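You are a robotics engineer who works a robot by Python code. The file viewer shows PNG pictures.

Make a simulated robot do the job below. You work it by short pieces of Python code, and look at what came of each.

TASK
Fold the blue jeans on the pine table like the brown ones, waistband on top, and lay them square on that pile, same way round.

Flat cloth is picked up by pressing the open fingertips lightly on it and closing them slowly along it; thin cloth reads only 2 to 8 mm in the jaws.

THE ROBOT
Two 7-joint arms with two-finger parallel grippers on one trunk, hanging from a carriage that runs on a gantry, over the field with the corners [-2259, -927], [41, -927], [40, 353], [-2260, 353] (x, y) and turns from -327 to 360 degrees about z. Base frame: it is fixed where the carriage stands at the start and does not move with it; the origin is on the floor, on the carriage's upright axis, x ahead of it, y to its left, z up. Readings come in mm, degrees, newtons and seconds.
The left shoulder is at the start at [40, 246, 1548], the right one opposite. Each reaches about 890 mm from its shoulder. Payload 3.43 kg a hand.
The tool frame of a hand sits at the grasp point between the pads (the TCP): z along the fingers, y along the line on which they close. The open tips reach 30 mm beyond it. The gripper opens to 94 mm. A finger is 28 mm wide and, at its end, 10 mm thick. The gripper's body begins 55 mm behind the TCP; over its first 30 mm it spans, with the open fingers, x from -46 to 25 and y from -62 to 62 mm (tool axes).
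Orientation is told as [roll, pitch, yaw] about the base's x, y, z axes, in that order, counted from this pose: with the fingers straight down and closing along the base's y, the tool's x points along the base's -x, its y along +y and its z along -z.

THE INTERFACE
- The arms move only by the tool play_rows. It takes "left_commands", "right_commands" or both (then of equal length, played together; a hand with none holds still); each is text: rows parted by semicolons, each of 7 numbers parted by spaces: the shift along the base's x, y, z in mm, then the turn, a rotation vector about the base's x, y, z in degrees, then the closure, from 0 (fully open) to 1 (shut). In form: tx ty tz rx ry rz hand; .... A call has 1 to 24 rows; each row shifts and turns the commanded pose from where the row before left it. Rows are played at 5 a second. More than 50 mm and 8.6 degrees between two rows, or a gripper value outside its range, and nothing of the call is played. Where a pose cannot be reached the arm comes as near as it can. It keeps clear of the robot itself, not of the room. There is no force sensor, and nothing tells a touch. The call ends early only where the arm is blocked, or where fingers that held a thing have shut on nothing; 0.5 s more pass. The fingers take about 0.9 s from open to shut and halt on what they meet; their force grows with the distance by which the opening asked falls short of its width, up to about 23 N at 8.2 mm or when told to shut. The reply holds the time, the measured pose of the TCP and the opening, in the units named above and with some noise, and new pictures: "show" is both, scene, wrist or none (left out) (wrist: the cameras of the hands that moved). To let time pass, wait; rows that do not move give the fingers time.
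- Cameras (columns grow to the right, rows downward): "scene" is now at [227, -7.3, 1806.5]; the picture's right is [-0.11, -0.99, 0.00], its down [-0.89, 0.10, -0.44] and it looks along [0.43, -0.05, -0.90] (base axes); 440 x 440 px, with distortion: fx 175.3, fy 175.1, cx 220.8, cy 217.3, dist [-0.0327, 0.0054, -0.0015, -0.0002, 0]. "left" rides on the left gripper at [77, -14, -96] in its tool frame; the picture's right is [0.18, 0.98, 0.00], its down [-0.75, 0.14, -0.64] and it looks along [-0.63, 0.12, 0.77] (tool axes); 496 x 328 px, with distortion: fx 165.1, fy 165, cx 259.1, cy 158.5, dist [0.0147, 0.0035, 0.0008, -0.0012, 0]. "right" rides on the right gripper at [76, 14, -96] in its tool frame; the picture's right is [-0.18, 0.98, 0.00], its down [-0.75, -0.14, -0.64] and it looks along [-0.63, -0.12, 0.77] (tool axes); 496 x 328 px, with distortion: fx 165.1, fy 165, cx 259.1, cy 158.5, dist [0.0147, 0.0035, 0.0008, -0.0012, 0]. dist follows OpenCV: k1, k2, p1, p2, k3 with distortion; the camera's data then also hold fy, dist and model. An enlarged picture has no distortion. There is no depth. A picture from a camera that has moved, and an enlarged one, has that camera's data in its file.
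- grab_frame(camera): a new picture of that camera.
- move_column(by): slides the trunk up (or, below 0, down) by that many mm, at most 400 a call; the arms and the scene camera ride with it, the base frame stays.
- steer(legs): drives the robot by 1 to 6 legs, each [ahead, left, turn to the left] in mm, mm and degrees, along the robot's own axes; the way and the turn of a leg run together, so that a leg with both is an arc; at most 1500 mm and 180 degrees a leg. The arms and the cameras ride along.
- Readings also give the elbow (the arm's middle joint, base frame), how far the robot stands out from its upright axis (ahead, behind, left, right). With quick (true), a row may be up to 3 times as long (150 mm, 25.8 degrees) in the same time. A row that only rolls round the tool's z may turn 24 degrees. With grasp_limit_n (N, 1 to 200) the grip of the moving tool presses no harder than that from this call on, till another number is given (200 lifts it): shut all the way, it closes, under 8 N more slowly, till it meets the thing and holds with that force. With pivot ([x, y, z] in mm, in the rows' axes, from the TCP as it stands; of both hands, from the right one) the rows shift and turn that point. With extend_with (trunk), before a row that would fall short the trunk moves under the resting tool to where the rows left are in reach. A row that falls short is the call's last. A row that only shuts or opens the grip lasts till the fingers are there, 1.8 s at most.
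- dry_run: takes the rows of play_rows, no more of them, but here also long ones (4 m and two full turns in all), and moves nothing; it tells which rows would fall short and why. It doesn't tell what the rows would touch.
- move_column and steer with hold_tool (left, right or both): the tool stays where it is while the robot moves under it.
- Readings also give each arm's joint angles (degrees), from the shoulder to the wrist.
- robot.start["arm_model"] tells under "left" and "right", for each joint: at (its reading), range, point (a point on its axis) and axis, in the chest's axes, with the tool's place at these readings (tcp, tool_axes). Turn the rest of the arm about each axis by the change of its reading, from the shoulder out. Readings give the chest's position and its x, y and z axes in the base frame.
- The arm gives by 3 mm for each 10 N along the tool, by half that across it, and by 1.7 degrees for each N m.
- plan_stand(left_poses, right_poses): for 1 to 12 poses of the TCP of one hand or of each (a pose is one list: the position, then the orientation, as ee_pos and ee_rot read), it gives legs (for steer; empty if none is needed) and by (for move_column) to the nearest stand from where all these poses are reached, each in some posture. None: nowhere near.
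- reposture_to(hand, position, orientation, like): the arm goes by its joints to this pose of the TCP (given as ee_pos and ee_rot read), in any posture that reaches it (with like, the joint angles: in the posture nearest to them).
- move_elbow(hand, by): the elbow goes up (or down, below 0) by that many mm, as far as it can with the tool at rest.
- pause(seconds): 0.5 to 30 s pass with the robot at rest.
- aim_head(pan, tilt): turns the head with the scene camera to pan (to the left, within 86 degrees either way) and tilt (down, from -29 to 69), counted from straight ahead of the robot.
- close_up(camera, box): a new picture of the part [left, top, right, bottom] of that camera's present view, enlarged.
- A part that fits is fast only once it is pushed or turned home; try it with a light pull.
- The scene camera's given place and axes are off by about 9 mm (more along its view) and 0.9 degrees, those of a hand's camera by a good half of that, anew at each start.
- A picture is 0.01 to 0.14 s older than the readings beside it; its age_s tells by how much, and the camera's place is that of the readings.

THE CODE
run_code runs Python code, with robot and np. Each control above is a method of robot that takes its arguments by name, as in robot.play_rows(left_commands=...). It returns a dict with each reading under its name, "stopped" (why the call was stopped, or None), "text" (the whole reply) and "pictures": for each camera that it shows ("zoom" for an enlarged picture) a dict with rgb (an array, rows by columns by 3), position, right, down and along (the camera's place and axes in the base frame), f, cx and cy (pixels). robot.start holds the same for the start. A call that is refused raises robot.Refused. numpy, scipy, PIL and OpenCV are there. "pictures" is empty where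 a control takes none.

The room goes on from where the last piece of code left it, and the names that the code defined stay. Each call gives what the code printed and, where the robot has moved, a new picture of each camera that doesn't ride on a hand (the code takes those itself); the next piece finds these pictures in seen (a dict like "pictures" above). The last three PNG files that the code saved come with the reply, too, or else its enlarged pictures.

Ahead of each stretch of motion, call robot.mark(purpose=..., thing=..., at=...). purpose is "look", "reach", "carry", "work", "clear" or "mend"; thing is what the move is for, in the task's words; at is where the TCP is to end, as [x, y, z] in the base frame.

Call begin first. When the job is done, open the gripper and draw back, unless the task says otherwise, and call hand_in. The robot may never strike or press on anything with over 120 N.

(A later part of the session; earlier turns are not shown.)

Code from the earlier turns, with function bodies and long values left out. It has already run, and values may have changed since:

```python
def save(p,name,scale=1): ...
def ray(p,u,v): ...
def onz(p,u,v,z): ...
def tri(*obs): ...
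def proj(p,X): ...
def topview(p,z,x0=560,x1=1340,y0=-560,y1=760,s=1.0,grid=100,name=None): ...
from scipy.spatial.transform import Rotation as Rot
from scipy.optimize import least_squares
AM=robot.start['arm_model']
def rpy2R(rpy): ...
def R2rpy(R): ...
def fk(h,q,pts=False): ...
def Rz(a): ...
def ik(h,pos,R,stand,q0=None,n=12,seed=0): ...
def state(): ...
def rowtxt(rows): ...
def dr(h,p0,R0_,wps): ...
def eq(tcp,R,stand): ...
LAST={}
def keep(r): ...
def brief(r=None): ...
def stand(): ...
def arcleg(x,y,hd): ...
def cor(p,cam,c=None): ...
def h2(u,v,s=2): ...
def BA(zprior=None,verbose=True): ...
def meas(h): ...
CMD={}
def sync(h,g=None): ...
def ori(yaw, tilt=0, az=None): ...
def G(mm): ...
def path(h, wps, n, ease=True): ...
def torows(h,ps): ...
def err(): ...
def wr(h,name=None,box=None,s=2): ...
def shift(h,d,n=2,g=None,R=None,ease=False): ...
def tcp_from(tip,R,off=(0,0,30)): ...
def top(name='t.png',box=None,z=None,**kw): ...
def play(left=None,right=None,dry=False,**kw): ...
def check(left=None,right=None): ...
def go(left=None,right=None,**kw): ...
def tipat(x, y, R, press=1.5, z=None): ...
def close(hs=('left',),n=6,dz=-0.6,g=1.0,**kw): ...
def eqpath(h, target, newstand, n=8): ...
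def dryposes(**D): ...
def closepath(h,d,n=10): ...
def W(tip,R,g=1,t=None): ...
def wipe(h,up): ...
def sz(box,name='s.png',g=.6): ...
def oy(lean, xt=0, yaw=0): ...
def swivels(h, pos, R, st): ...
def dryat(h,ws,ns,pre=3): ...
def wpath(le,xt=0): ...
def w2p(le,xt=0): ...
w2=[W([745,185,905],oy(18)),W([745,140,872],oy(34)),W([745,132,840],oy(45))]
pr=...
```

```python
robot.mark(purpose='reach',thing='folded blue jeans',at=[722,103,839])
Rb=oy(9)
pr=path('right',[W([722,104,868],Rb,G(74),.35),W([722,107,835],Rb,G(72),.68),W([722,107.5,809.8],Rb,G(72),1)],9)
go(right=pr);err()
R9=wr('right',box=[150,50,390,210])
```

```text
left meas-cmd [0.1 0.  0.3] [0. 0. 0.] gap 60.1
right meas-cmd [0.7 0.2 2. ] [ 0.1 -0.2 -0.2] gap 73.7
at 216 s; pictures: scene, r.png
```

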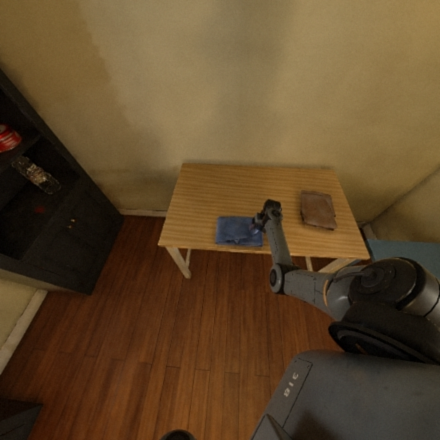

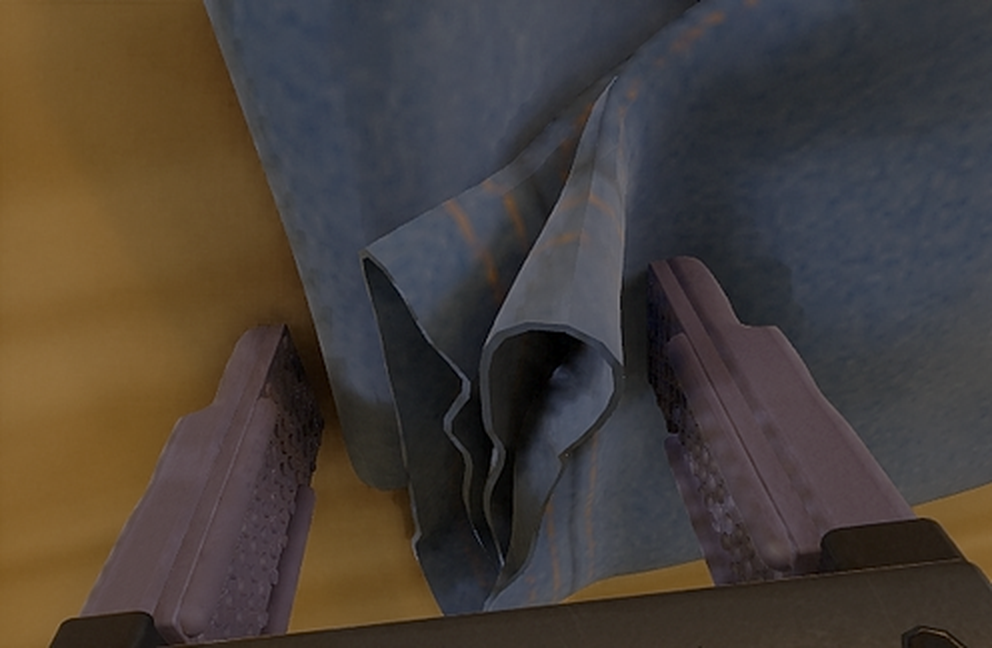

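```python
pr=path('right',[W([722,118.5,810],oy(12),G(48),.4),W([722,129,811.3],oy(17),G(24),.78),W([722,129.5,811.5],oy(17),1,1)],11,ease=False)
pr+=[pr[-1]]
play(right=pr);err()
R9=wr('right',box=[150,50,390,210]);BV=top(name='tb.png',z=830,x0=580,x1=860,y0=40,y1=380,s=2.6,grid=50)
```

```text
left meas-cmd [ 0.7 -0.1  0. ] [0. 0. 0.] gap 60.1
right meas-cmd [ 2.3 -1.1  4.3] [-0.1 -0.2 -0.1] gap 19.5
at 220 s; pictures: scene, r.png, tb.png
```

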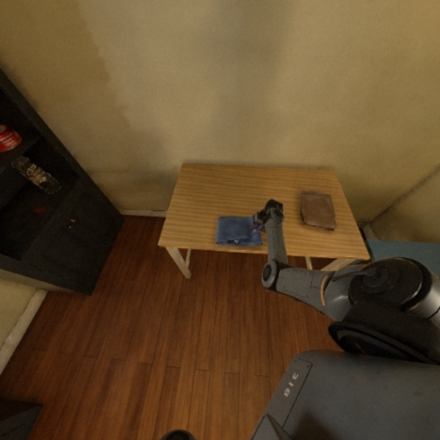

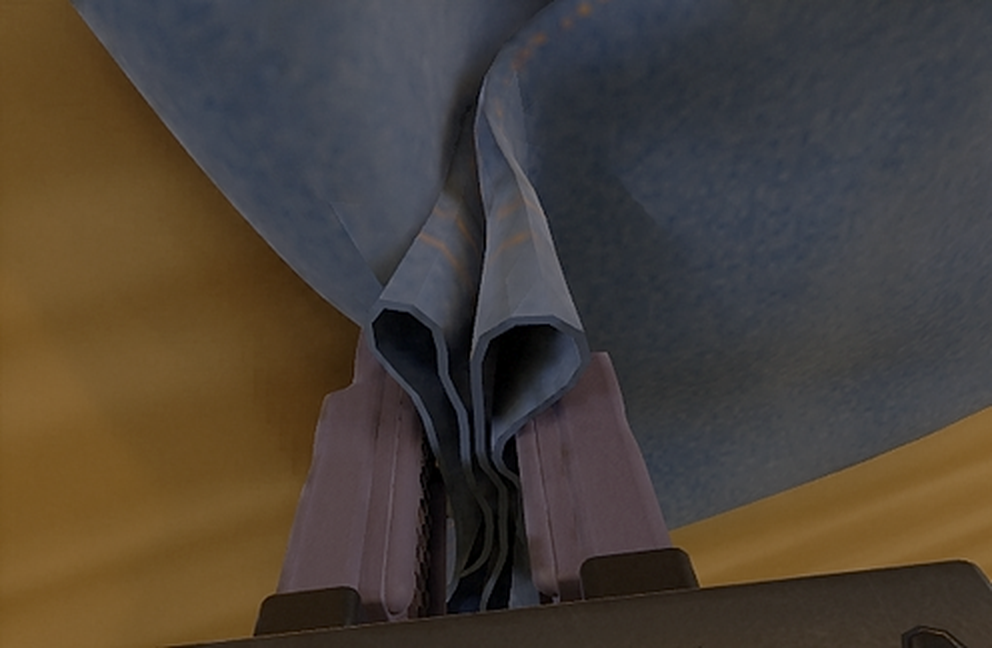

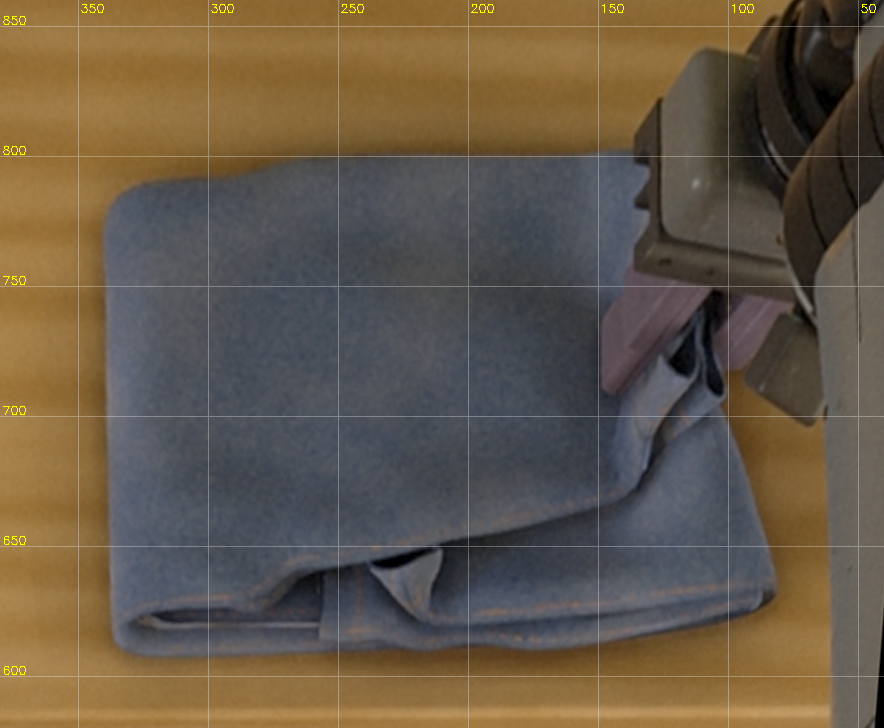

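```python
robot.mark(purpose='carry',thing='folded blue jeans',at=[955,-254,892])
pr=path('right',[W([723,134,860],oy(15)),W([726,152,930],oy(8)),W([732,165,1000],oy(2,0,8))],14)
go(right=pr);err()
R9=wr('right');Z2=sz([195,165,295,265])
```

```text
left meas-cmd [-0.1  0.   0.2] [0. 0. 0.] gap 60.1
right meas-cmd [ 0.3 -0.1  1.2] [ 0.1 -0.1  0. ] gap 17.9
at 226 s; pictures: scene, r.png, s.png
```

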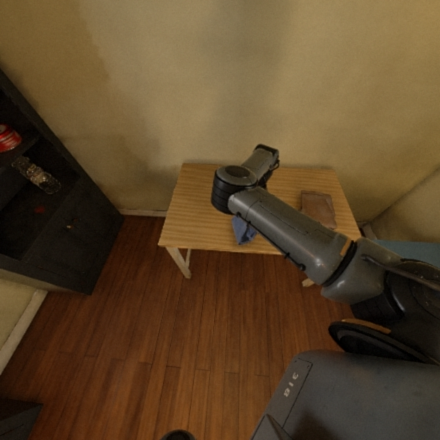

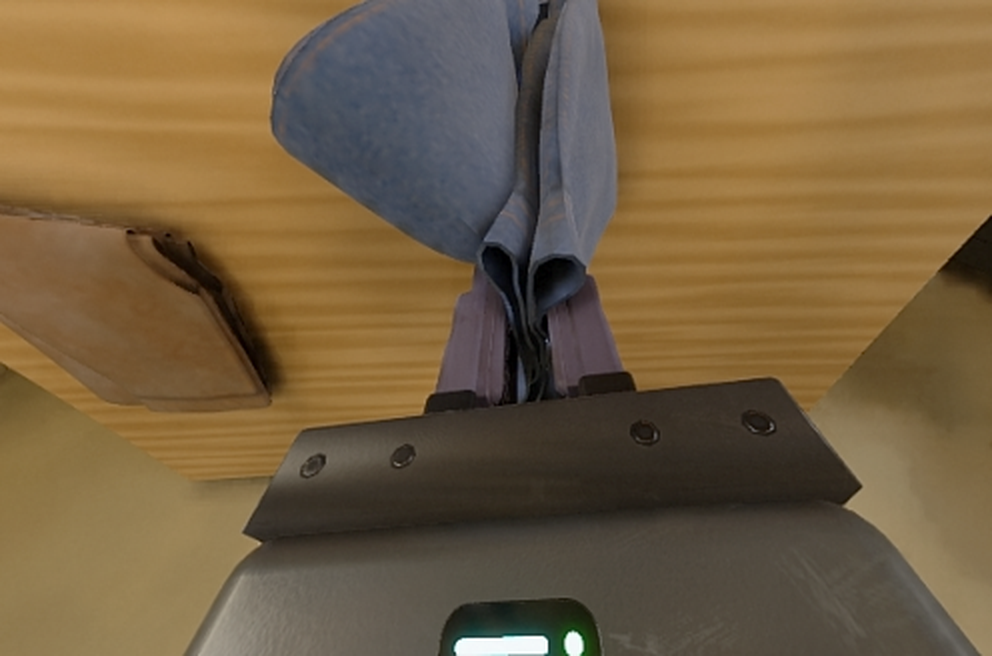

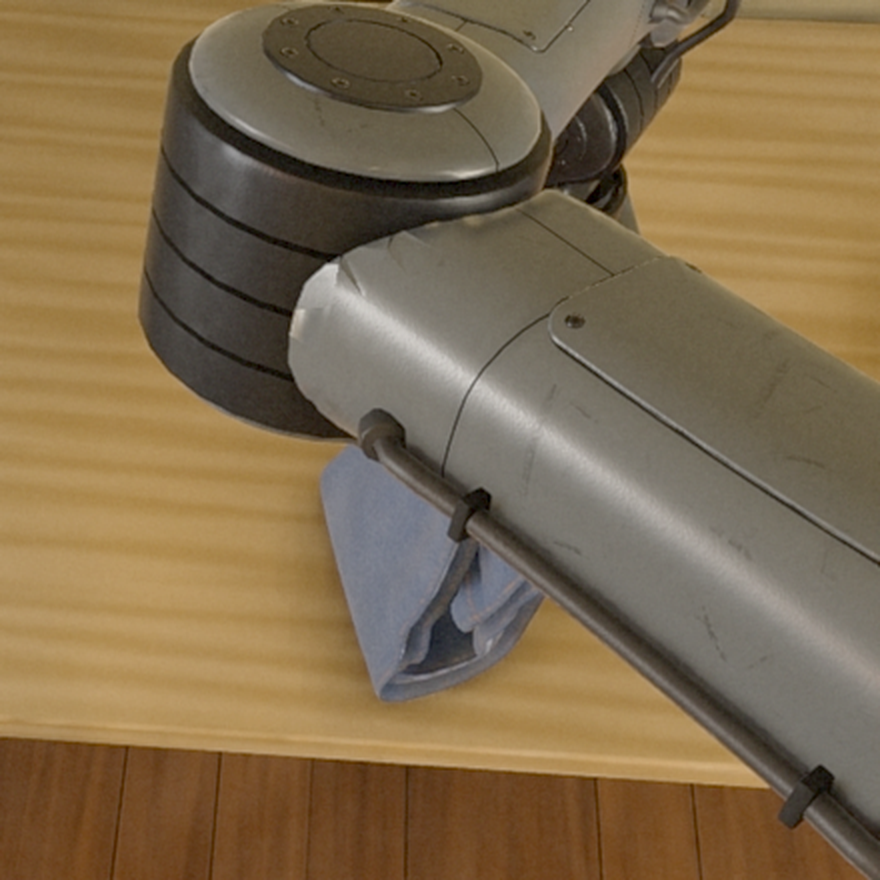

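```python
brief()
u=np.array([np.cos(np.radians(-7.5)),np.sin(np.radians(-7.5)),0]);v=np.array([-u[1],u[0],0])
def PU(uu,z,vv=-127): return u*uu+v*vv+[0,0,z]
def op(lean,yaw=82.5): return ori(yaw,lean,-7.5)
def ride(h,ws,ns,ns2=None,ws2=None):
    s0=np.array(stand());out=[]
    def F(s):
        C=Rz(s0[2]-s[2]);return lambda p,R:(C@(np.array(p)-[s[0],s[1],s[3]])+[s0[0],s0[1],s0[3]],C@R,CMD[h][2])
    out=[F(ns)(w[0],w[1]) for w in ws]
    if ns2 is not None: out+=[F(ns2)(w[0],w[1]) for w in ws2]
    return robot.dry_run(**{h+'_commands':rowtxt(torows(h,out))})['text']
ph1=[W([750,-60,1078],op(0,45)),W(PU(800,1075),op(0)),W(PU(825,1040),op(0)),W(PU(900,1000),op(2)),W(PU(935,965),op(5))]
ph2=[W(PU(935,965),op(5)),W(PU(965,915),op(8)),W(PU(985,862),op(10)),W(PU(1060,870),op(30))]
for hd in (60,66,72): print(hd,ride('right',ph1,(39,-200,hd,1497),(39,-200,hd,1290),ph2)[:200])
```

```text
stopped: None | t 225.2
left [-66.3, 735.5, 1168.6] [29.9, -19.2, 11.3] gap 60.1 q [10.5, -10.4, 37.6, 132.6, -9.1, -101.9, -69.4] elb [-55.0, 354.0, 1097.0]
right [732.3, 163.9, 1031.2] [2.1, -0.4, 8.0] gap 17.9 q [86.0, 1.5, 108.3, 81.1, 72.4, -3.1, -127.6] elb [486.0, 265.0, 1390.0]
chest [33.4, 131.7, 1423.5] hd 53.5 [31.6, 131.5, 53.6] head [-48.0, 56.0]
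60 right hand would fall short: row 2, 3, 4 (row 2: joint 5, 7 at its end (1 is at the shoulder); short by 92.0 mm and 20.0 degrees; another posture of the arm reaches the last pose; with extend_with the
66 right hand would fall short: row 2, 3, 4 (row 2: joint 5, 7 at its end (1 is at the shoulder); short by 107.0 mm and 23.0 degrees; another posture of the arm reaches the last pose; with extend_with th
72 right hand would fall short: row 2, 3, 4 (row 2: joint 5, 7 at its end (1 is at the shoulder); short by 120.0 mm and 26.0 degrees; another posture of the arm reaches the last pose; with extend_with th
at 226 s; pictures: scene
```

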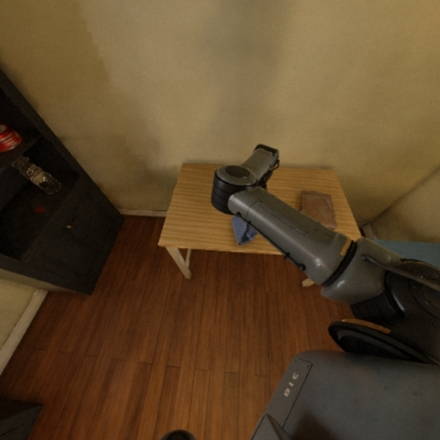

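```python
brief(robot.move_column(by=78))
r=robot.move_elbow(hand='right',by=-260);brief(r);sync('left');sync('right')
for hd in (60,66,72): print(hd,ride('right',ph1,(39,-200,hd,1501),(39,-200,hd,1290),ph2)[:200])
R9=wr('right');Z2=sz([185,150,305,270])
```

```text
stopped: None | t 227.1
left [-66.7, 735.4, 1246.0] [29.9, -19.2, 11.3] gap 60.1 q [10.5, -10.3, 37.5, 132.6, -8.9, -101.9, -69.5] elb [-56.0, 354.0, 1174.0]
right [732.8, 163.7, 1108.1] [2.1, -0.4, 8.0] gap 17.9 q [86.1, 1.6, 108.5, 81.0, 72.2, -2.9, -127.8] elb [487.0, 264.0, 1468.0]
chest [33.3, 131.7, 1500.7] hd 53.5 [31.6, 131.5, 53.6] head [-48.0, 56.0]
stopped: None | t 228.1
left [-66.4, 735.6, 1246.6] [29.9, -19.2, 11.3] gap 60.1 q [10.6, -10.3, 37.5, 132.7, -8.9, -102.0, -69.4] elb [-56.0, 355.0, 1174.0]
right [732.6, 164.2, 1108.7] [2.1, -0.4, 8.0] gap 17.9 q [76.5, -0.3, 94.9, 77.9, 83.1, -14.1, -122.1] elb [475.0, 264.0, 1419.0]
chest [33.4, 131.7, 1500.3] hd 53.5 [31.6, 131.5, 53.6] head [-48.0, 56.0]
60 right hand would fall short: row 2, 3, 4 (row 2: joint 5, 7 at its end (1 is at the shoulder); short by 90.0 mm and 20.0 degrees; another posture of the arm reaches the last pose; with extend_with the
66 right hand would fall short: row 2, 3, 4 (row 2: joint 5, 7 at its end (1 is at the shoulder); short by 104.0 mm and 23.0 degrees; another posture of the arm reaches the last pose; with extend_with th
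72 right hand would fall short: row 2, 3, 4 (row 2: joint 5, 7 at its end (1 is at the shoulder); short by 118.0 mm and 25.0 degrees; another posture of the arm reaches the last pose; with extend_with th
at 229 s; pictures: scene, r.png, s.png
```

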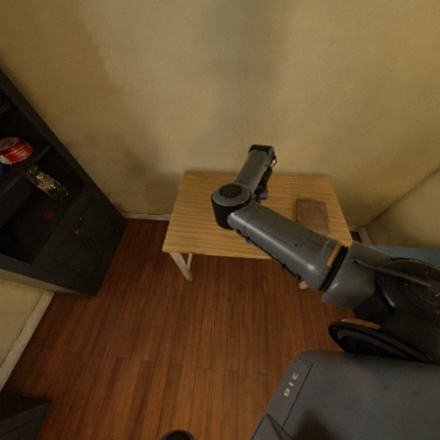

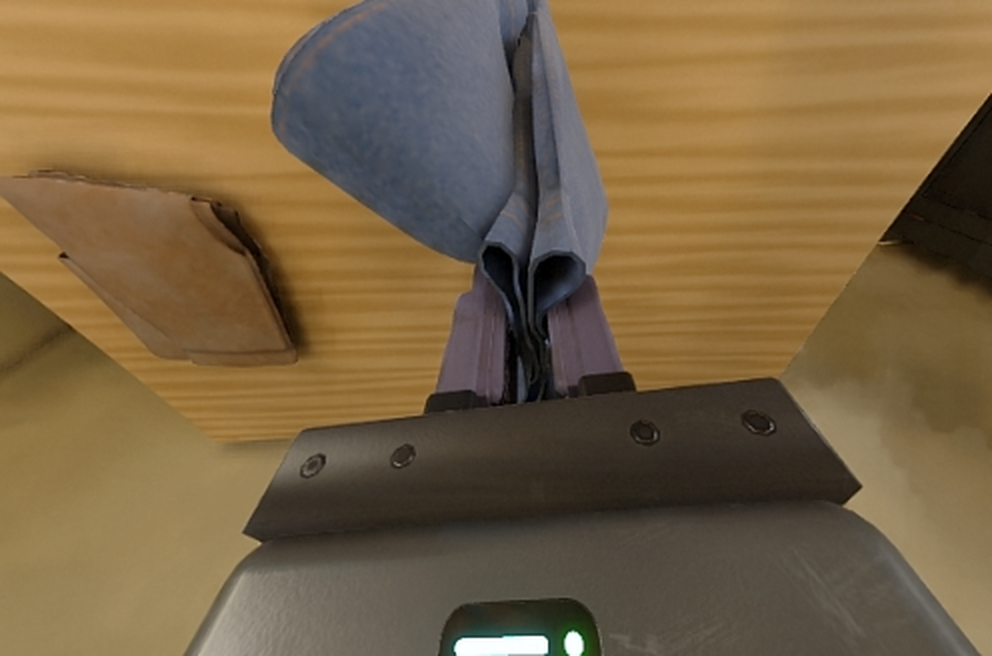

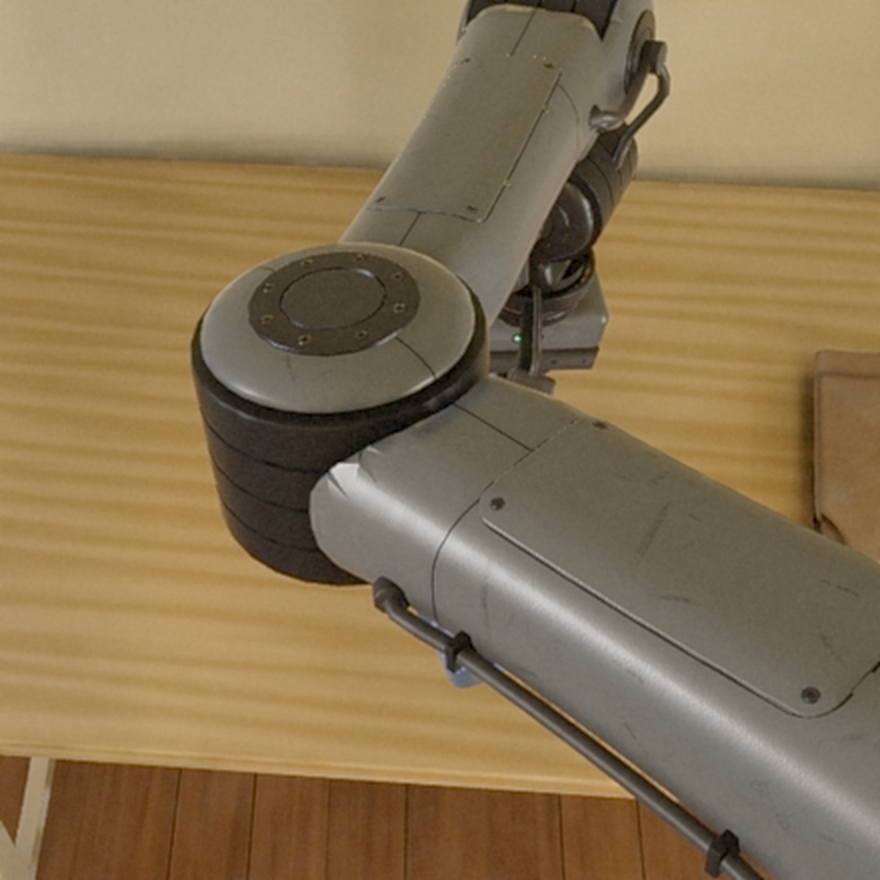

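```python
q0=np.array(LAST['right_joint angles']);st_=stand()
def world(h,q,st):
    p,R=fk(h,q);C=Rz(st[2]);return C@p+[st[0],st[1],st[3]],C@R
for tip,yaw in(([765,60,1080],70),([770,100,1080],70),([765,20,1080],70)):
    R=ori(yaw,4,-20);P=tcp_from(tip,R)
    d,o=swivels('right',P,R,st_);print(tip,round(d),[(x[0],x[1]) for x in o])
    q1=np.array([x for x in o if x[0]==0][0][1],float)
    for t in np.linspace(0,1,6):
        p,Rw_=world('right',q0+(q1-q0)*t,st_);print('   ',(p+Rw_[:,2]*30).round(),'dir',Rw_[:,2].round(2),'yaw',R2rpy(Rw_)[2].round())
```

```text
[765, 60, 1080] 537 [(-15, [24, 12, 62, 87, -49, -112, -32]), (0, [15, 15, 48, 91, -8, -108, -59]), (15, [9, 24, 30, 88, 41, -110, -90])]
    [ 733.  165. 1079.] dir [ 0.    0.04 -1.  ] yaw 8.0
    [ 840.   69. 1083.] dir [ 0.4  -0.05 -0.92] yaw 5.0
    [ 907.   30. 1128.] dir [ 0.64  0.01 -0.77] yaw 17.0
    [ 916.   51. 1154.] dir [ 0.65  0.18 -0.74] yaw 40.0
    [ 862.   80. 1130.] dir [ 0.42  0.24 -0.88] yaw 58.0
    [ 766.   63. 1083.] dir [ 0.07 -0.01 -1.  ] yaw 70.0
[770, 100, 1080] 546 [(-15, [26, 12, 57, 84, -50, -111, -26]), (0, [17, 15, 43, 88, -10, -108, -53]), (15, [13, 24, 25, 85, 41, -110, -86])]
    [ 733.  165. 1079.] dir [ 0.    0.04 -1.  ] yaw 8.0
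    [ 848.   75. 1091.] dir [ 0.42 -0.04 -0.91] yaw 5.0
    [ 919.   49. 1142.] dir [ 0.66  0.03 -0.75] yaw 18.0
    [ 926.   84. 1166.] dir [ 0.65  0.22 -0.73] yaw 40.0
    [ 867.  121. 1133.] dir [ 0.4   0.26 -0.88] yaw 58.0
    [ 765.  103. 1077.] dir [ 0.05 -0.03 -1.  ] yaw 71.0
[765, 20, 1080] 535 [(-15, [23, 14, 66, 87, -48, -112, -38]), (0, [13, 16, 52, 91, -6, -108, -64]), (15, [7, 25, 35, 88, 41, -111, -95])]
    [ 733.  165. 1079.] dir [ 0.    0.04 -1.  ] yaw 8.0
    [ 833.   64. 1075.] dir [ 0.38 -0.05 -0.92] yaw 5.0
    [ 897.   15. 1113.] dir [ 0.62 -0.   -0.78] yaw 17.0
    [ 907.   23. 1137.] dir [ 0.64  0.15 -0.76] yaw 39.0
    [ 857.   43. 1117.] dir [ 0.42  0.21 -0.89] yaw 57.0
    [ 764.   21. 1078.] dir [ 0.06 -0.02 -1.  ] yaw 69.0
at 229 s; pictures: none, as the robot has not moved
```

```python
P0,R0_,_=CMD['right']
def seq(h,segs):
    s0=np.array(stand());out=[]
    for s,ws in segs:
        C=Rz(s0[2]-s[2])
        out+=[(C@(np.array(w[0])-[s[0],s[1],s[3]])+[s0[0],s0[1],s0[3]],C@w[1],1) for w in ws]
    return robot.dry_run(**{h+'_commands':rowtxt(torows(h,out))})['text']
s=stand()
for z,ln in ((1548,0),(1548,8),(1500,8),(1548,14)):
    C_=(39,-200,66,z);mid=((s[0]+39)/2-10,(s[1]-200)/2,60,z)
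    p1=[W([760,60,1078],ori(30,ln,20)),W([780,-80,1078],ori(60,ln,10)),W(PU(800,1075),op(ln)),W(PU(825,1040),op(ln)),W(PU(900,1000),op(max(ln,2))),W(PU(935,965),op(max(ln,5)))]
    print(z,ln,seq('right',[((s[0],s[1],s[2],z),[(P0,R0_)]),(mid,[(P0,R0_)]),(C_,[(P0,R0_)]+p1),((39,-200,66,1290),ph2)])[:200])
```

```text
1548 0 right hand would fall short: row 6, 7, 9 (row 6: joint 5, 7 at its end (1 is at the shoulder); short by 91.0 mm and 13.0 degrees; another posture of the arm reaches the last pose; with extend_with the
1548 8 right hand would fall short: row 6, 7 (row 6: joint 5, 7 at its end (1 is at the shoulder); short by 75.0 mm and 12.0 degrees; another posture of the arm reaches the last pose; with extend_with the ro
1500 8 right hand would fall short: row 6, 7, 8 (row 6: joint 5, 7 at its end (1 is at the shoulder); short by 113.0 mm and 17.0 degrees; another posture of the arm reaches the last pose; with extend_with th
1548 14 right hand would fall short: row 6 (row 6: joint 5, 7 at its end (1 is at the shoulder); short by 47.0 mm and 7.0 degrees; another posture of the arm reaches the last pose; with extend_with the robot
at 231 s; pictures: scene
```

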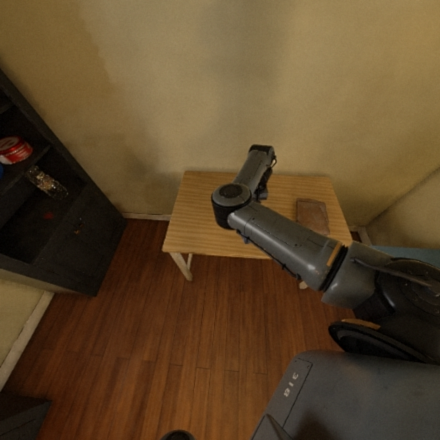

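```python
brief(robot.move_column(by=46,hold_tool='right'))
r=robot.steer(legs=[arcleg(39,-200,66)],hold_tool='right');brief(r);sync('left');sync('right')
print(swivels('right',CMD['right'][0],CMD['right'][1],stand())[0])
```

```text
stopped: None | t 232.6
left [-66.5, 735.4, 1292.3] [29.9, -19.2, 11.3] gap 60.1 q [10.6, -10.4, 37.5, 132.7, -9.0, -102.0, -69.4] elb [-55.0, 355.0, 1220.0]
right [732.0, 164.2, 1108.6] [2.1, -0.4, 8.0] gap 17.9 q [72.4, 0.6, 97.5, 73.1, 78.5, -16.8, -118.0] elb [474.0, 255.0, 1440.0]
chest [33.4, 131.7, 1546.5] hd 53.5 [31.6, 131.5, 53.6] head [-48.0, 56.0]
stopped: None | t 239.7
left [-191.4, 369.8, 1292.7] [29.9, -19.2, 24.1] gap 60.1 q [10.7, -10.3, 37.5, 132.7, -9.0, -102.1, -69.4] elb [-96.0, 2.0, 1220.0]
right [731.7, 171.1, 1108.6] [2.0, -0.2, 8.3] gap 17.9 q [77.1, 20.7, 138.1, 16.6, 60.6, 33.9, -84.3] elb [528.0, -43.0, 1454.0]
chest [40.1, -196.6, 1546.0] hd 66.3 [38.9, -197.2, 66.3] head [-48.0, 56.0]
665.7979938709451
at 240 s; pictures: scene
```

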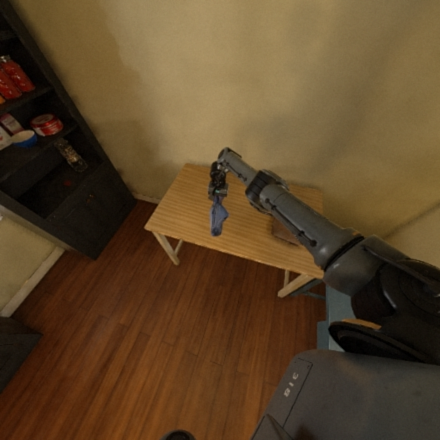

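```python
r=robot.move_elbow(hand='right',by=-250);brief(r);sync('left');sync('right')
s=stand()
def p1(ln): return [W([760,60,1078],ori(30,ln,20)),W([780,-80,1078],ori(60,ln,10)),W(PU(800,1075),op(ln)),W(PU(825,1040),op(ln)),W(PU(900,1000),op(max(ln,2))),W(PU(935,965),op(max(ln,5)))]
for ln in (0,8,15): print(ln,seq('right',[(s,p1(ln)),((s[0],s[1],s[2],1290),ph2)])[:200])
Z2=sz([180,170,260,250])
```

```text
stopped: None | t 243.5
left [-191.5, 369.7, 1292.7] [29.9, -19.2, 24.1] gap 60.1 q [10.7, -10.3, 37.5, 132.7, -9.0, -102.3, -69.4] elb [-96.0, 2.0, 1219.0]
right [731.8, 170.8, 1108.3] [1.9, -0.2, 8.3] gap 17.9 q [73.2, 24.3, 144.6, 7.2, 61.2, 40.4, -82.6] elb [537.0, -64.0, 1434.0]
chest [40.0, -196.6, 1545.5] hd 66.3 [38.9, -197.3, 66.3] head [-48.0, 56.0]
0 right hand would fall short: row 3, 4, 6 (row 3: joint 5, 7 at its end (1 is at the shoulder); short by 95.0 mm and 14.0 degrees; another posture of the arm reaches the last pose; with extend_with the
8 right hand would fall short: row 3, 4 (row 3: joint 5, 7 at its end (1 is at the shoulder); short by 83.0 mm and 13.0 degrees; another posture of the arm reaches the last pose; with extend_with the ro
15 right hand would fall short: row 3 (row 3: joint 5, 7 at its end (1 is at the shoulder); short by 50.0 mm and 8.0 degrees; another posture of the arm reaches the last pose; with extend_with the robot
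at 244 s; pictures: scene, s.png
```

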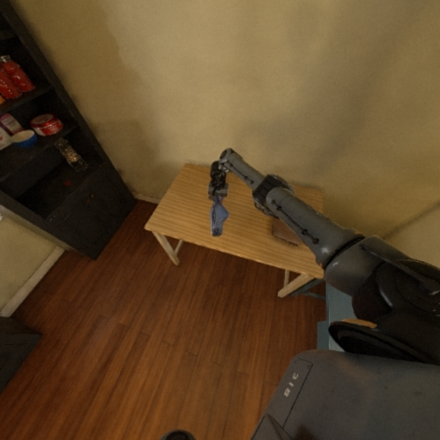

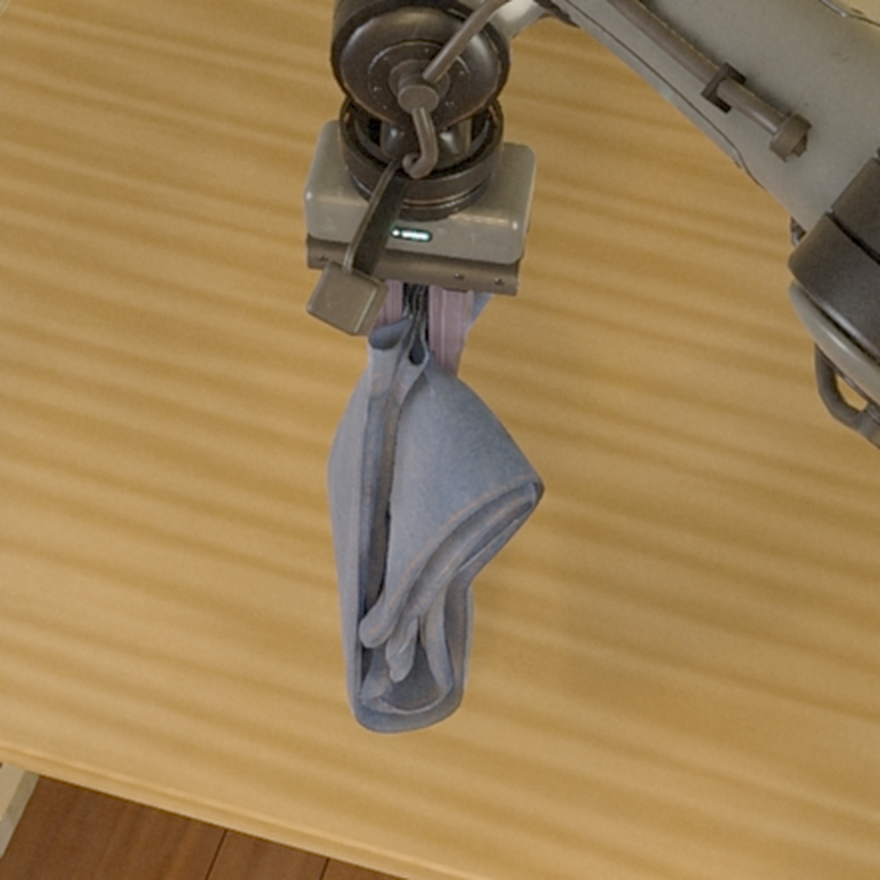

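```python
def ikj3(h,P,R,st,j3,q):
    C=Rz(st[2]);p=C.T@(P-[st[0],st[1],st[3]]);Rc=C.T@R
    def f(q):
        a,b=fk(h,q);return np.r_[a-p,300*Rot.from_matrix(b@Rc.T).as_rotvec(),2*(q[2]-j3)]
    r=least_squares(f,q);return r.x,np.linalg.norm(r.fun)
q0=np.array(LAST['right_joint angles']);st_=stand();P0,R0_,_=CMD['right']
q=q0.copy();Q=[]
for j3 in range(140,-31,-10):
    q,e=ikj3('right',P0,R0_,st_,j3,q);Q.append(q.copy());print(j3,q.round(),round(e,1))
def dev(qa,qb):
    o=[]
    for t in np.linspace(0,1,9):
        p,R=world('right',qa+(qb-qa)*t,st_);o.append(np.r_[p+R[:,2]*30,np.degrees(np.arccos(-R[2,2]))])
    o=np.array(o);return np.abs(o[:,:3]-(o[0,:3]+np.outer(np.linspace(0,1,9),o[-1,:3]-o[0,:3]))).max(0).round(),o[:,3].max().round(),o[:,2].min().round()
for k in (4,6,8,10,12): print(140-10*k,dev(q0,Q[k]),dev(Q[k],Q[13]))
```

```text
140 [ 76.  22. 140.  12.  61.  36. -83.] 0.0
130 [ 77.  19. 130.  18.  64.  27. -80.] 3.5
120 [ 76.  18. 121.  16.  68.  19. -74.] 6.9
110 [ 75.  18. 110.  13.  70.  10. -68.] 9.3
100 [ 74.  17. 100.  11.  72.   1. -62.] 10.8
90 [ 73.  17.  90.   9.  72.  -9. -57.] 11.5
80 [ 72.  17.  80.   7.  72. -18. -51.] 11.2
70 [ 72.  17.  70.   5.  70. -27. -45.] 9.9
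60 [ 71.  17.  59.   3.  67. -36. -39.] 7.4
50 [ 71.  17.  50.   1.  63. -45. -31.] 3.5
40 [ 67.  14.  40.  10.  61. -56. -29.] 0.0
30 [ 60.  11.  30.  21.  59. -68. -25.] 0.0
20 [ 53.  11.  20.  32.  50. -80. -13.] 0.0
10 [ 45.  13.  15.  43.  32. -88.   6.] 10.8
0 [ 45.  13.  12.  44.  36. -89.   5.] 28.2
-10 [ 45.  13.  10.  45.  40. -91.   2.] 45.5
-20 [ 44.  13.   6.  46.  46. -93.  -2.] 62.5
-30 [ 44.  14.   1.  48.  57. -96. -10.] 78.9
100 (array([0., 2., 9.]), np.float64(3.0), np.float64(1070.0)) (array([112.,  50.,  26.]), np.float64(17.0), np.float64(1054.0))
80 (array([ 8.,  4., 10.]), np.float64(5.0), np.float64(1069.0)) (array([86., 33., 19.]), np.float64(12.0), np.float64(1061.0))
60 (array([22., 12.,  7.]), np.float64(9.0), np.float64(1071.0)) (array([60., 20., 13.]), np.float64(8.0), np.float64(1067.0))
40 (array([35.,  5., 25.]), np.float64(10.0), np.float64(1053.0)) (array([31.,  3.,  4.]), np.float64(5.0), np.float64(1075.0))
20 (array([92., 77., 66.]), np.float64(14.0), np.float64(1012.0)) (array([3., 2., 0.]), np.float64(2.0), np.float64(1078.0))
at 244 s; pictures: none, as the robot has not moved
```

```python
res=[]
for tip in ([745,130,1082],[760,70,1082],[775,0,1082],[790,-60,1082]):
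  for yaw,ln in ((20,0),(45,0),(45,10),(70,10)):
    R=ori(yaw,ln,20);P=tcp_from(tip,R);q=np.array([45,13,25,50,30,-85,-20.])
    for j3 in (25,35,45,55):
        q,e=ikj3('right',P,R,st_,j3,q)
        lo,hi=np.array(AM['right']['range']).T
        if e<1 and (q>lo+6).all() and (q<hi-6).all() and q[5]<-60:
            d,t,zm=dev(q0,q);res.append((t,np.linalg.norm(d).round(),zm,tip,yaw,ln,q.round().tolist()))
for r_ in sorted(res,key=lambda r:r[0]*5+r[1])[:12]: print(r_)
```

```text
code92:13: RuntimeWarning: invalid value encountered in arccos
  p,R=world('right',qa+(qb-qa)*t,st_);o.append(np.r_[p+R[:,2]*30,np.degrees(np.arccos(-R[2,2]))])
(np.float64(10.0), np.float64(161.0), np.float64(985.0), [745, 130, 1082], 45, 10, [49.0, 5.0, 35.0, 47.0, 73.0, -63.0, -82.0])
(np.float64(nan), np.float64(112.0), np.float64(1014.0), [745, 130, 1082], 20, 0, [55.0, 13.0, 25.0, 29.0, 66.0, -75.0, -44.0])
(np.float64(nan), np.float64(76.0), np.float64(1026.0), [745, 130, 1082], 20, 0, [60.0, 13.0, 35.0, 23.0, 70.0, -64.0, -51.0])
(np.float64(nan), np.float64(112.0), np.float64(1014.0), [745, 130, 1082], 45, 0, [55.0, 13.0, 25.0, 29.0, 66.0, -75.0, -69.0])
(np.float64(nan), np.float64(76.0), np.float64(1026.0), [745, 130, 1082], 45, 0, [60.0, 13.0, 35.0, 23.0, 70.0, -64.0, -76.0])
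(np.float64(10.0), np.float64(161.0), np.float64(985.0), [745, 130, 1082], 70, 10, [49.0, 5.0, 35.0, 47.0, 73.0, -63.0, -107.0])
(np.float64(12.0), np.float64(192.0), np.float64(981.0), [745, 130, 1082], 45, 10, [45.0, 7.0, 25.0, 49.0, 69.0, -73.0, -72.0])
(np.float64(12.0), np.float64(192.0), np.float64(981.0), [745, 130, 1082], 70, 10, [45.0, 7.0, 25.0, 49.0, 69.0, -73.0, -97.0])
(np.float64(nan), np.float64(144.0), np.float64(997.0), [760, 70, 1082], 20, 0, [49.0, 16.0, 25.0, 38.0, 77.0, -81.0, -59.0])
(np.float64(nan), np.float64(144.0), np.float64(997.0), [760, 70, 1082], 45, 0, [49.0, 16.0, 25.0, 38.0, 77.0, -81.0, -84.0])
(np.float64(12.0), np.float64(223.0), np.float64(968.0), [760, 70, 1082], 45, 10, [38.0, 11.0, 25.0, 58.0, 75.0, -79.0, -82.0])
(np.float64(12.0), np.float64(223.0), np.float64(968.0), [760, 70, 1082], 70, 10, [38.0, 11.0, 25.0, 58.0, 75.0, -79.0, -107.0])
at 244 s; pictures: none, as the robot has not moved
```

```python
def dev(qa,qb):
    o=[]
    for t in np.linspace(0,1,9):
        p,R=world('right',qa+(qb-qa)*t,st_);o.append(np.r_[p+R[:,2]*30,np.degrees(np.arccos(min(1,-R[2,2])))])
    o=np.array(o);return np.abs(o[:,:3]-(o[0,:3]+np.outer(np.linspace(0,1,9),o[-1,:3]-o[0,:3]))).max(0).round(),o[:,3].max().round(),o[:,2].min().round()
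RA=ori(16,0);PA=tcp_from([730,152,1086],RA);qa,ea=ikj3('right',PA,RA,st_,58,np.array([70,17,58,10,67,-38,-45.]))
RB=ori(24,0);PB=tcp_from([732,146,1086],RB);qb,eb=ikj3('right',PB,RB,st_,22,np.array([53,11,22,32,50,-80,-25.]))
print(qa.round(),ea,dev(q0,qa));print(qb.round(),eb,dev(qa,qb))
```

```text
[ 72.  18.  58.   2.  70. -37. -48.] 0.15461487931982051 (array([20., 13.,  8.]), np.float64(8.0), np.float64(1074.0))
[ 55.  12.  22.  30.  66. -77. -45.] 1.9363553124275874e-10 (array([21., 24., 10.]), np.float64(1.0), np.float64(1076.0))
at 244 s; pictures: none, as the robot has not moved
```

```python
RA=ori(16,0);PA=tcp_from([727,146,1087],RA);qa,ea=ikj3('right',PA,RA,st_,58,np.array([70,17,58,12,67,-38,-45.]))
RB=ori(22,0);PB=tcp_from([730,142,1087],RB);qb,eb=ikj3('right',PB,RB,st_,20,np.array([53,11,22,32,50,-80,-25.]))
print(qa.round(),ea,dev(q0,qa));print(qb.round(),eb,dev(qa,qb))
r=robot.reposture_to(hand='right',position=PA.round(1).tolist(),orientation=R2rpy(RA).round(1).tolist(),like=qa.round(1).tolist());brief(r)
q1=np.array(LAST['right_joint angles']);print(dev(q1,qb))
if dev(q1,qb)[2]>1050:
    r=robot.reposture_to(hand='right',position=PB.round(1).tolist(),orientation=R2rpy(RB).round(1).tolist(),like=qb.round(1).tolist());brief(r)
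sync('left');sync('right');s=stand()
for ln in (0,8,15): print(ln,seq('right',[(s,p1(ln)),((s[0],s[1],s[2],1290),ph2)])[:200])
Z2=sz([180,170,260,250])
```

```text
[ 68.  12.  58.  17.  76. -40. -57.] 1.6891545114344746e-11 (array([ 6., 17., 35.]), np.float64(3.0), np.float64(1047.0))
[ 53.  12.  20.  33.  67. -80. -44.] 5.415913077155419e-12 (array([22., 12.,  3.]), np.float64(2.0), np.float64(1084.0))
stopped: None | t 247.1
left [-191.5, 369.7, 1292.6] [29.9, -19.2, 24.1] gap 60.1 q [10.6, -10.3, 37.5, 132.7, -9.0, -102.1, -69.4] elb [-96.0, 1.0, 1220.0]
right [726.7, 145.6, 1117.3] [0.0, -0.1, 16.1] gap 17.9 q [67.9, 11.6, 58.0, 17.8, 76.2, -39.8, -57.8] elb [492.0, -14.0, 1439.0]
chest [40.0, -196.7, 1546.3] hd 66.3 [38.9, -197.3, 66.3] head [-48.0, 56.0]
(array([21., 11.,  2.]), np.float64(2.0), np.float64(1084.0))
stopped: None | t 248.9
left [-191.4, 369.7, 1292.6] [29.9, -19.2, 24.1] gap 60.1 q [10.7, -10.2, 37.5, 132.7, -9.0, -102.3, -69.4] elb [-96.0, 2.0, 1219.0]
right [730.1, 141.6, 1117.3] [0.1, 0.0, 21.9] gap 17.9 q [52.6, 11.7, 19.7, 33.3, 67.3, -80.5, -43.7] elb [466.0, -34.0, 1369.0]
chest [40.1, -196.7, 1545.5] hd 66.3 [38.9, -197.3, 66.3] head [-48.0, 56.0]
0 right hand would fall short: row 6 (row 6: the arm is stretched; short by 8.0 mm and 0.0 degrees; another posture of the arm reaches the last pose; with extend_with the robot looks for a place from wh
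8 every row is in reach
15 every row is in reach
at 249 s; pictures: scene, s.png
```

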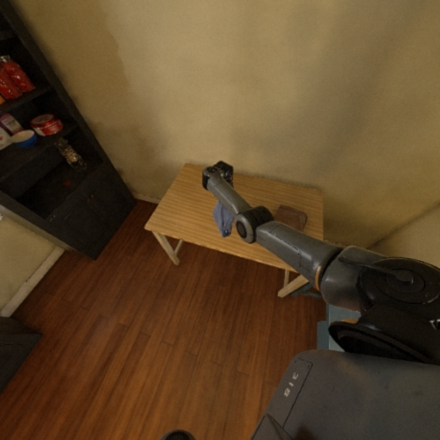

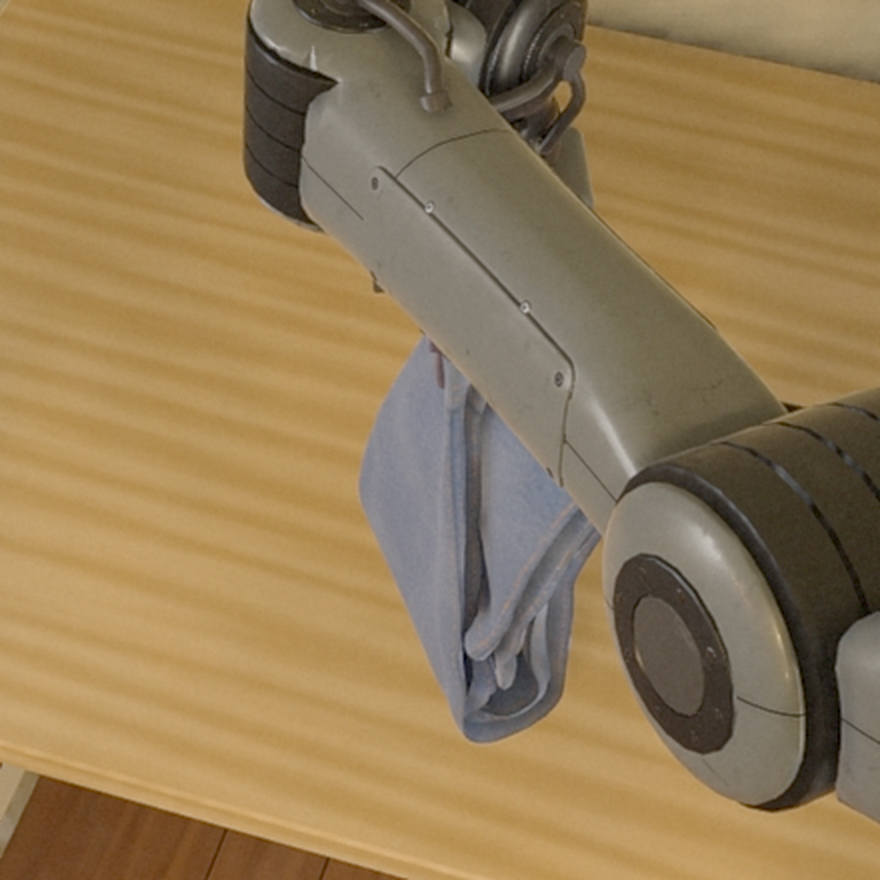

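```python
for z in (850,865,880,895): print(z,onz(Z2,*h2(490,740),z).round(),onz(Z2,*h2(360,490),z).round())
pr=path('right',[W([752,40,1090],ori(42,3,10)),W([768,-100,1090],ori(68,3,0)),W(PU(795,1088),op(2))],20)
go(right=pr);err();brief()
R9=wr('right')
p=robot.grab_frame(camera='scene')['pictures']['scene'];c=proj(cor(p,'scene'),np.array([800,-240,900.]));print(c)
Z2=sz([int(c[0]-55),int(c[1]-60),int(c[0]+55),int(c[1]+50)])
```

```text
850 [660. 111. 850.] [800. 236. 850.]
865 [652. 109. 865.] [790. 232. 865.]
880 [645. 107. 880.] [780. 228. 880.]
895 [637. 105. 895.] [771. 224. 895.]
left meas-cmd [-0.1  0.2  0.2] [0. 0. 0.] gap 60.1
right meas-cmd [-0.9  0.4 -0.2] [-0.2 -0.4  0. ] gap 17.2
stopped: None | t 256.4
left [-191.5, 369.9, 1292.8] [29.9, -19.2, 24.1] gap 60.1 q [10.7, -10.3, 37.5, 132.7, -9.0, -102.2, -69.4] elb [-96.0, 2.0, 1219.0]
right [769.7, -229.1, 1117.8] [-2.4, 0.1, 82.5] gap 17.2 q [1.5, 23.6, 44.1, 85.8, 52.0, -108.4, -113.1] elb [436.0, -293.0, 1245.0]
chest [40.1, -196.5, 1545.7] hd 66.3 [38.9, -197.3, 66.3] head [-48.0, 56.0]
[287.28441922 228.82719697]
at 257 s; pictures: scene, r.png, s.png
```

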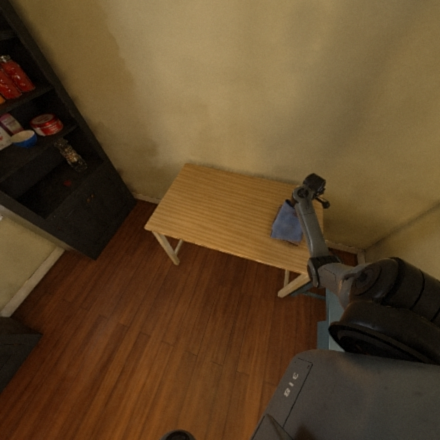

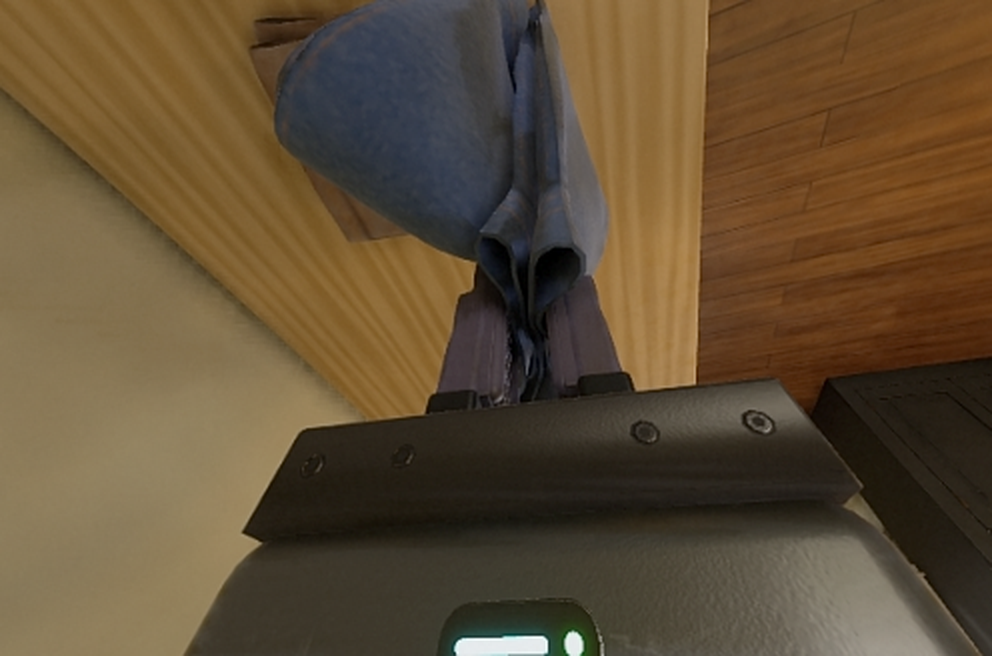

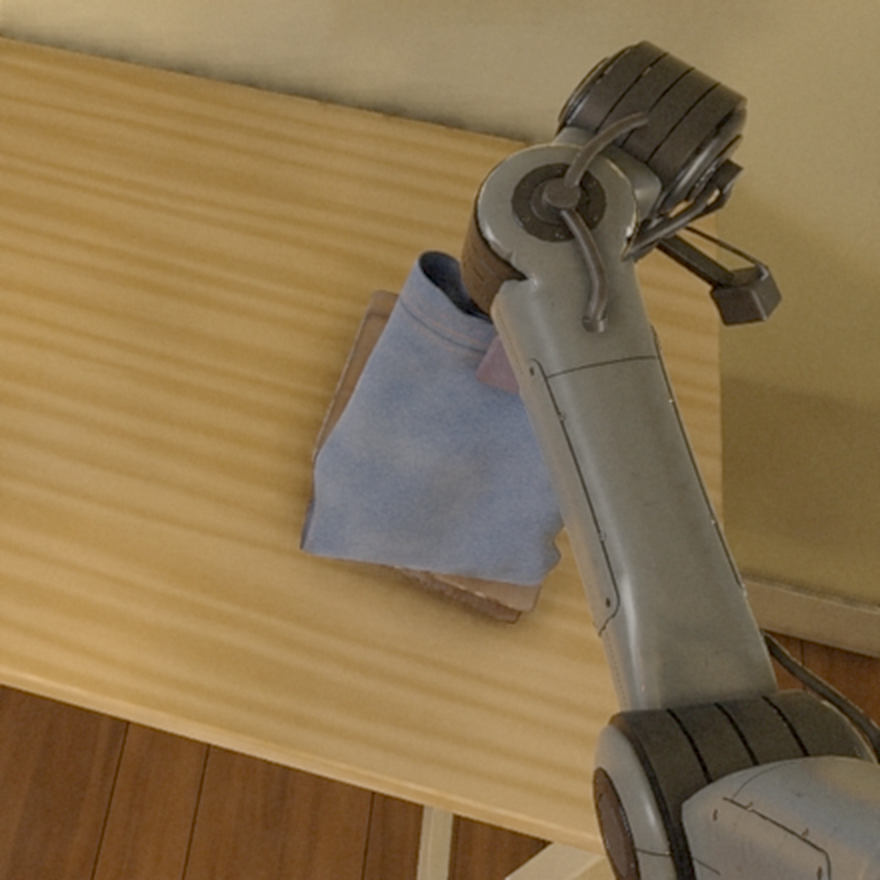

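```python
def uvz(P): return np.array([P@u,P@v,P[2]]).round()
for z in (860,875,890,905): print(z,uvz(onz(Z2,*h2(303,548),z)),uvz(onz(Z2,*h2(420,570),z)),uvz(onz(Z2,*h2(540,583),z)))
print('pile near right',uvz(onz(Z2,*h2(532,612),838)),'waist left',uvz(onz(Z2,*h2(376,291),842)))
print('hand cam pile',uvz(onz(R9,*h2(349,241),842)),uvz(onz(R9,*h2(250,48),840)))
```

```text
860 [753. -59. 860.] [ 772. -146.  860.] [ 799. -231.  860.]
875 [744. -58. 875.] [ 763. -143.  875.] [ 789. -227.  875.]
890 [735. -57. 890.] [ 753. -141.  890.] [ 780. -224.  890.]
905 [726. -57. 905.] [ 744. -139.  905.] [ 770. -220.  905.]
pile near right [ 786. -235.  838.] waist left [1041.  -48.  842.]
hand cam pile [1038.  -49.  842.] [1029. -235.  840.]
at 257 s; pictures: none, as the robot has not moved
```

```python
w=[W(PU(803,1068),op(1,73)),W(PU(822,1046),op(1,73)),W(PU(860,1026),op(3,76)),W(PU(900,998),op(6,79)),W(PU(933,964),op(9,81))]
go(right=path('right',w,17));err();brief()
R9=wr('right');Z2=sz([232,165,342,275])
```

```text
left meas-cmd [-0.2  0.2  0.2] [0. 0. 0.] gap 60.1
right meas-cmd [-0.8  0.5  0.1] [0.1 0.3 0.1] gap 17.2
stopped: None | t 262.8
left [-191.6, 369.9, 1292.8] [29.9, -19.2, 24.1] gap 60.1 q [10.7, -10.3, 37.5, 132.7, -9.0, -102.2, -69.4] elb [-96.0, 2.0, 1219.0]
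right [903.0, -246.6, 993.7] [-8.7, -0.3, 81.1] gap 17.2 q [30.8, 40.8, 62.0, 19.2, 21.3, -57.0, -103.3] elb [558.0, -233.0, 1348.0]
chest [40.0, -196.5, 1545.5] hd 66.3 [38.9, -197.3, 66.3] head [-48.0, 56.0]
at 263 s; pictures: scene, r.png, s.png
```

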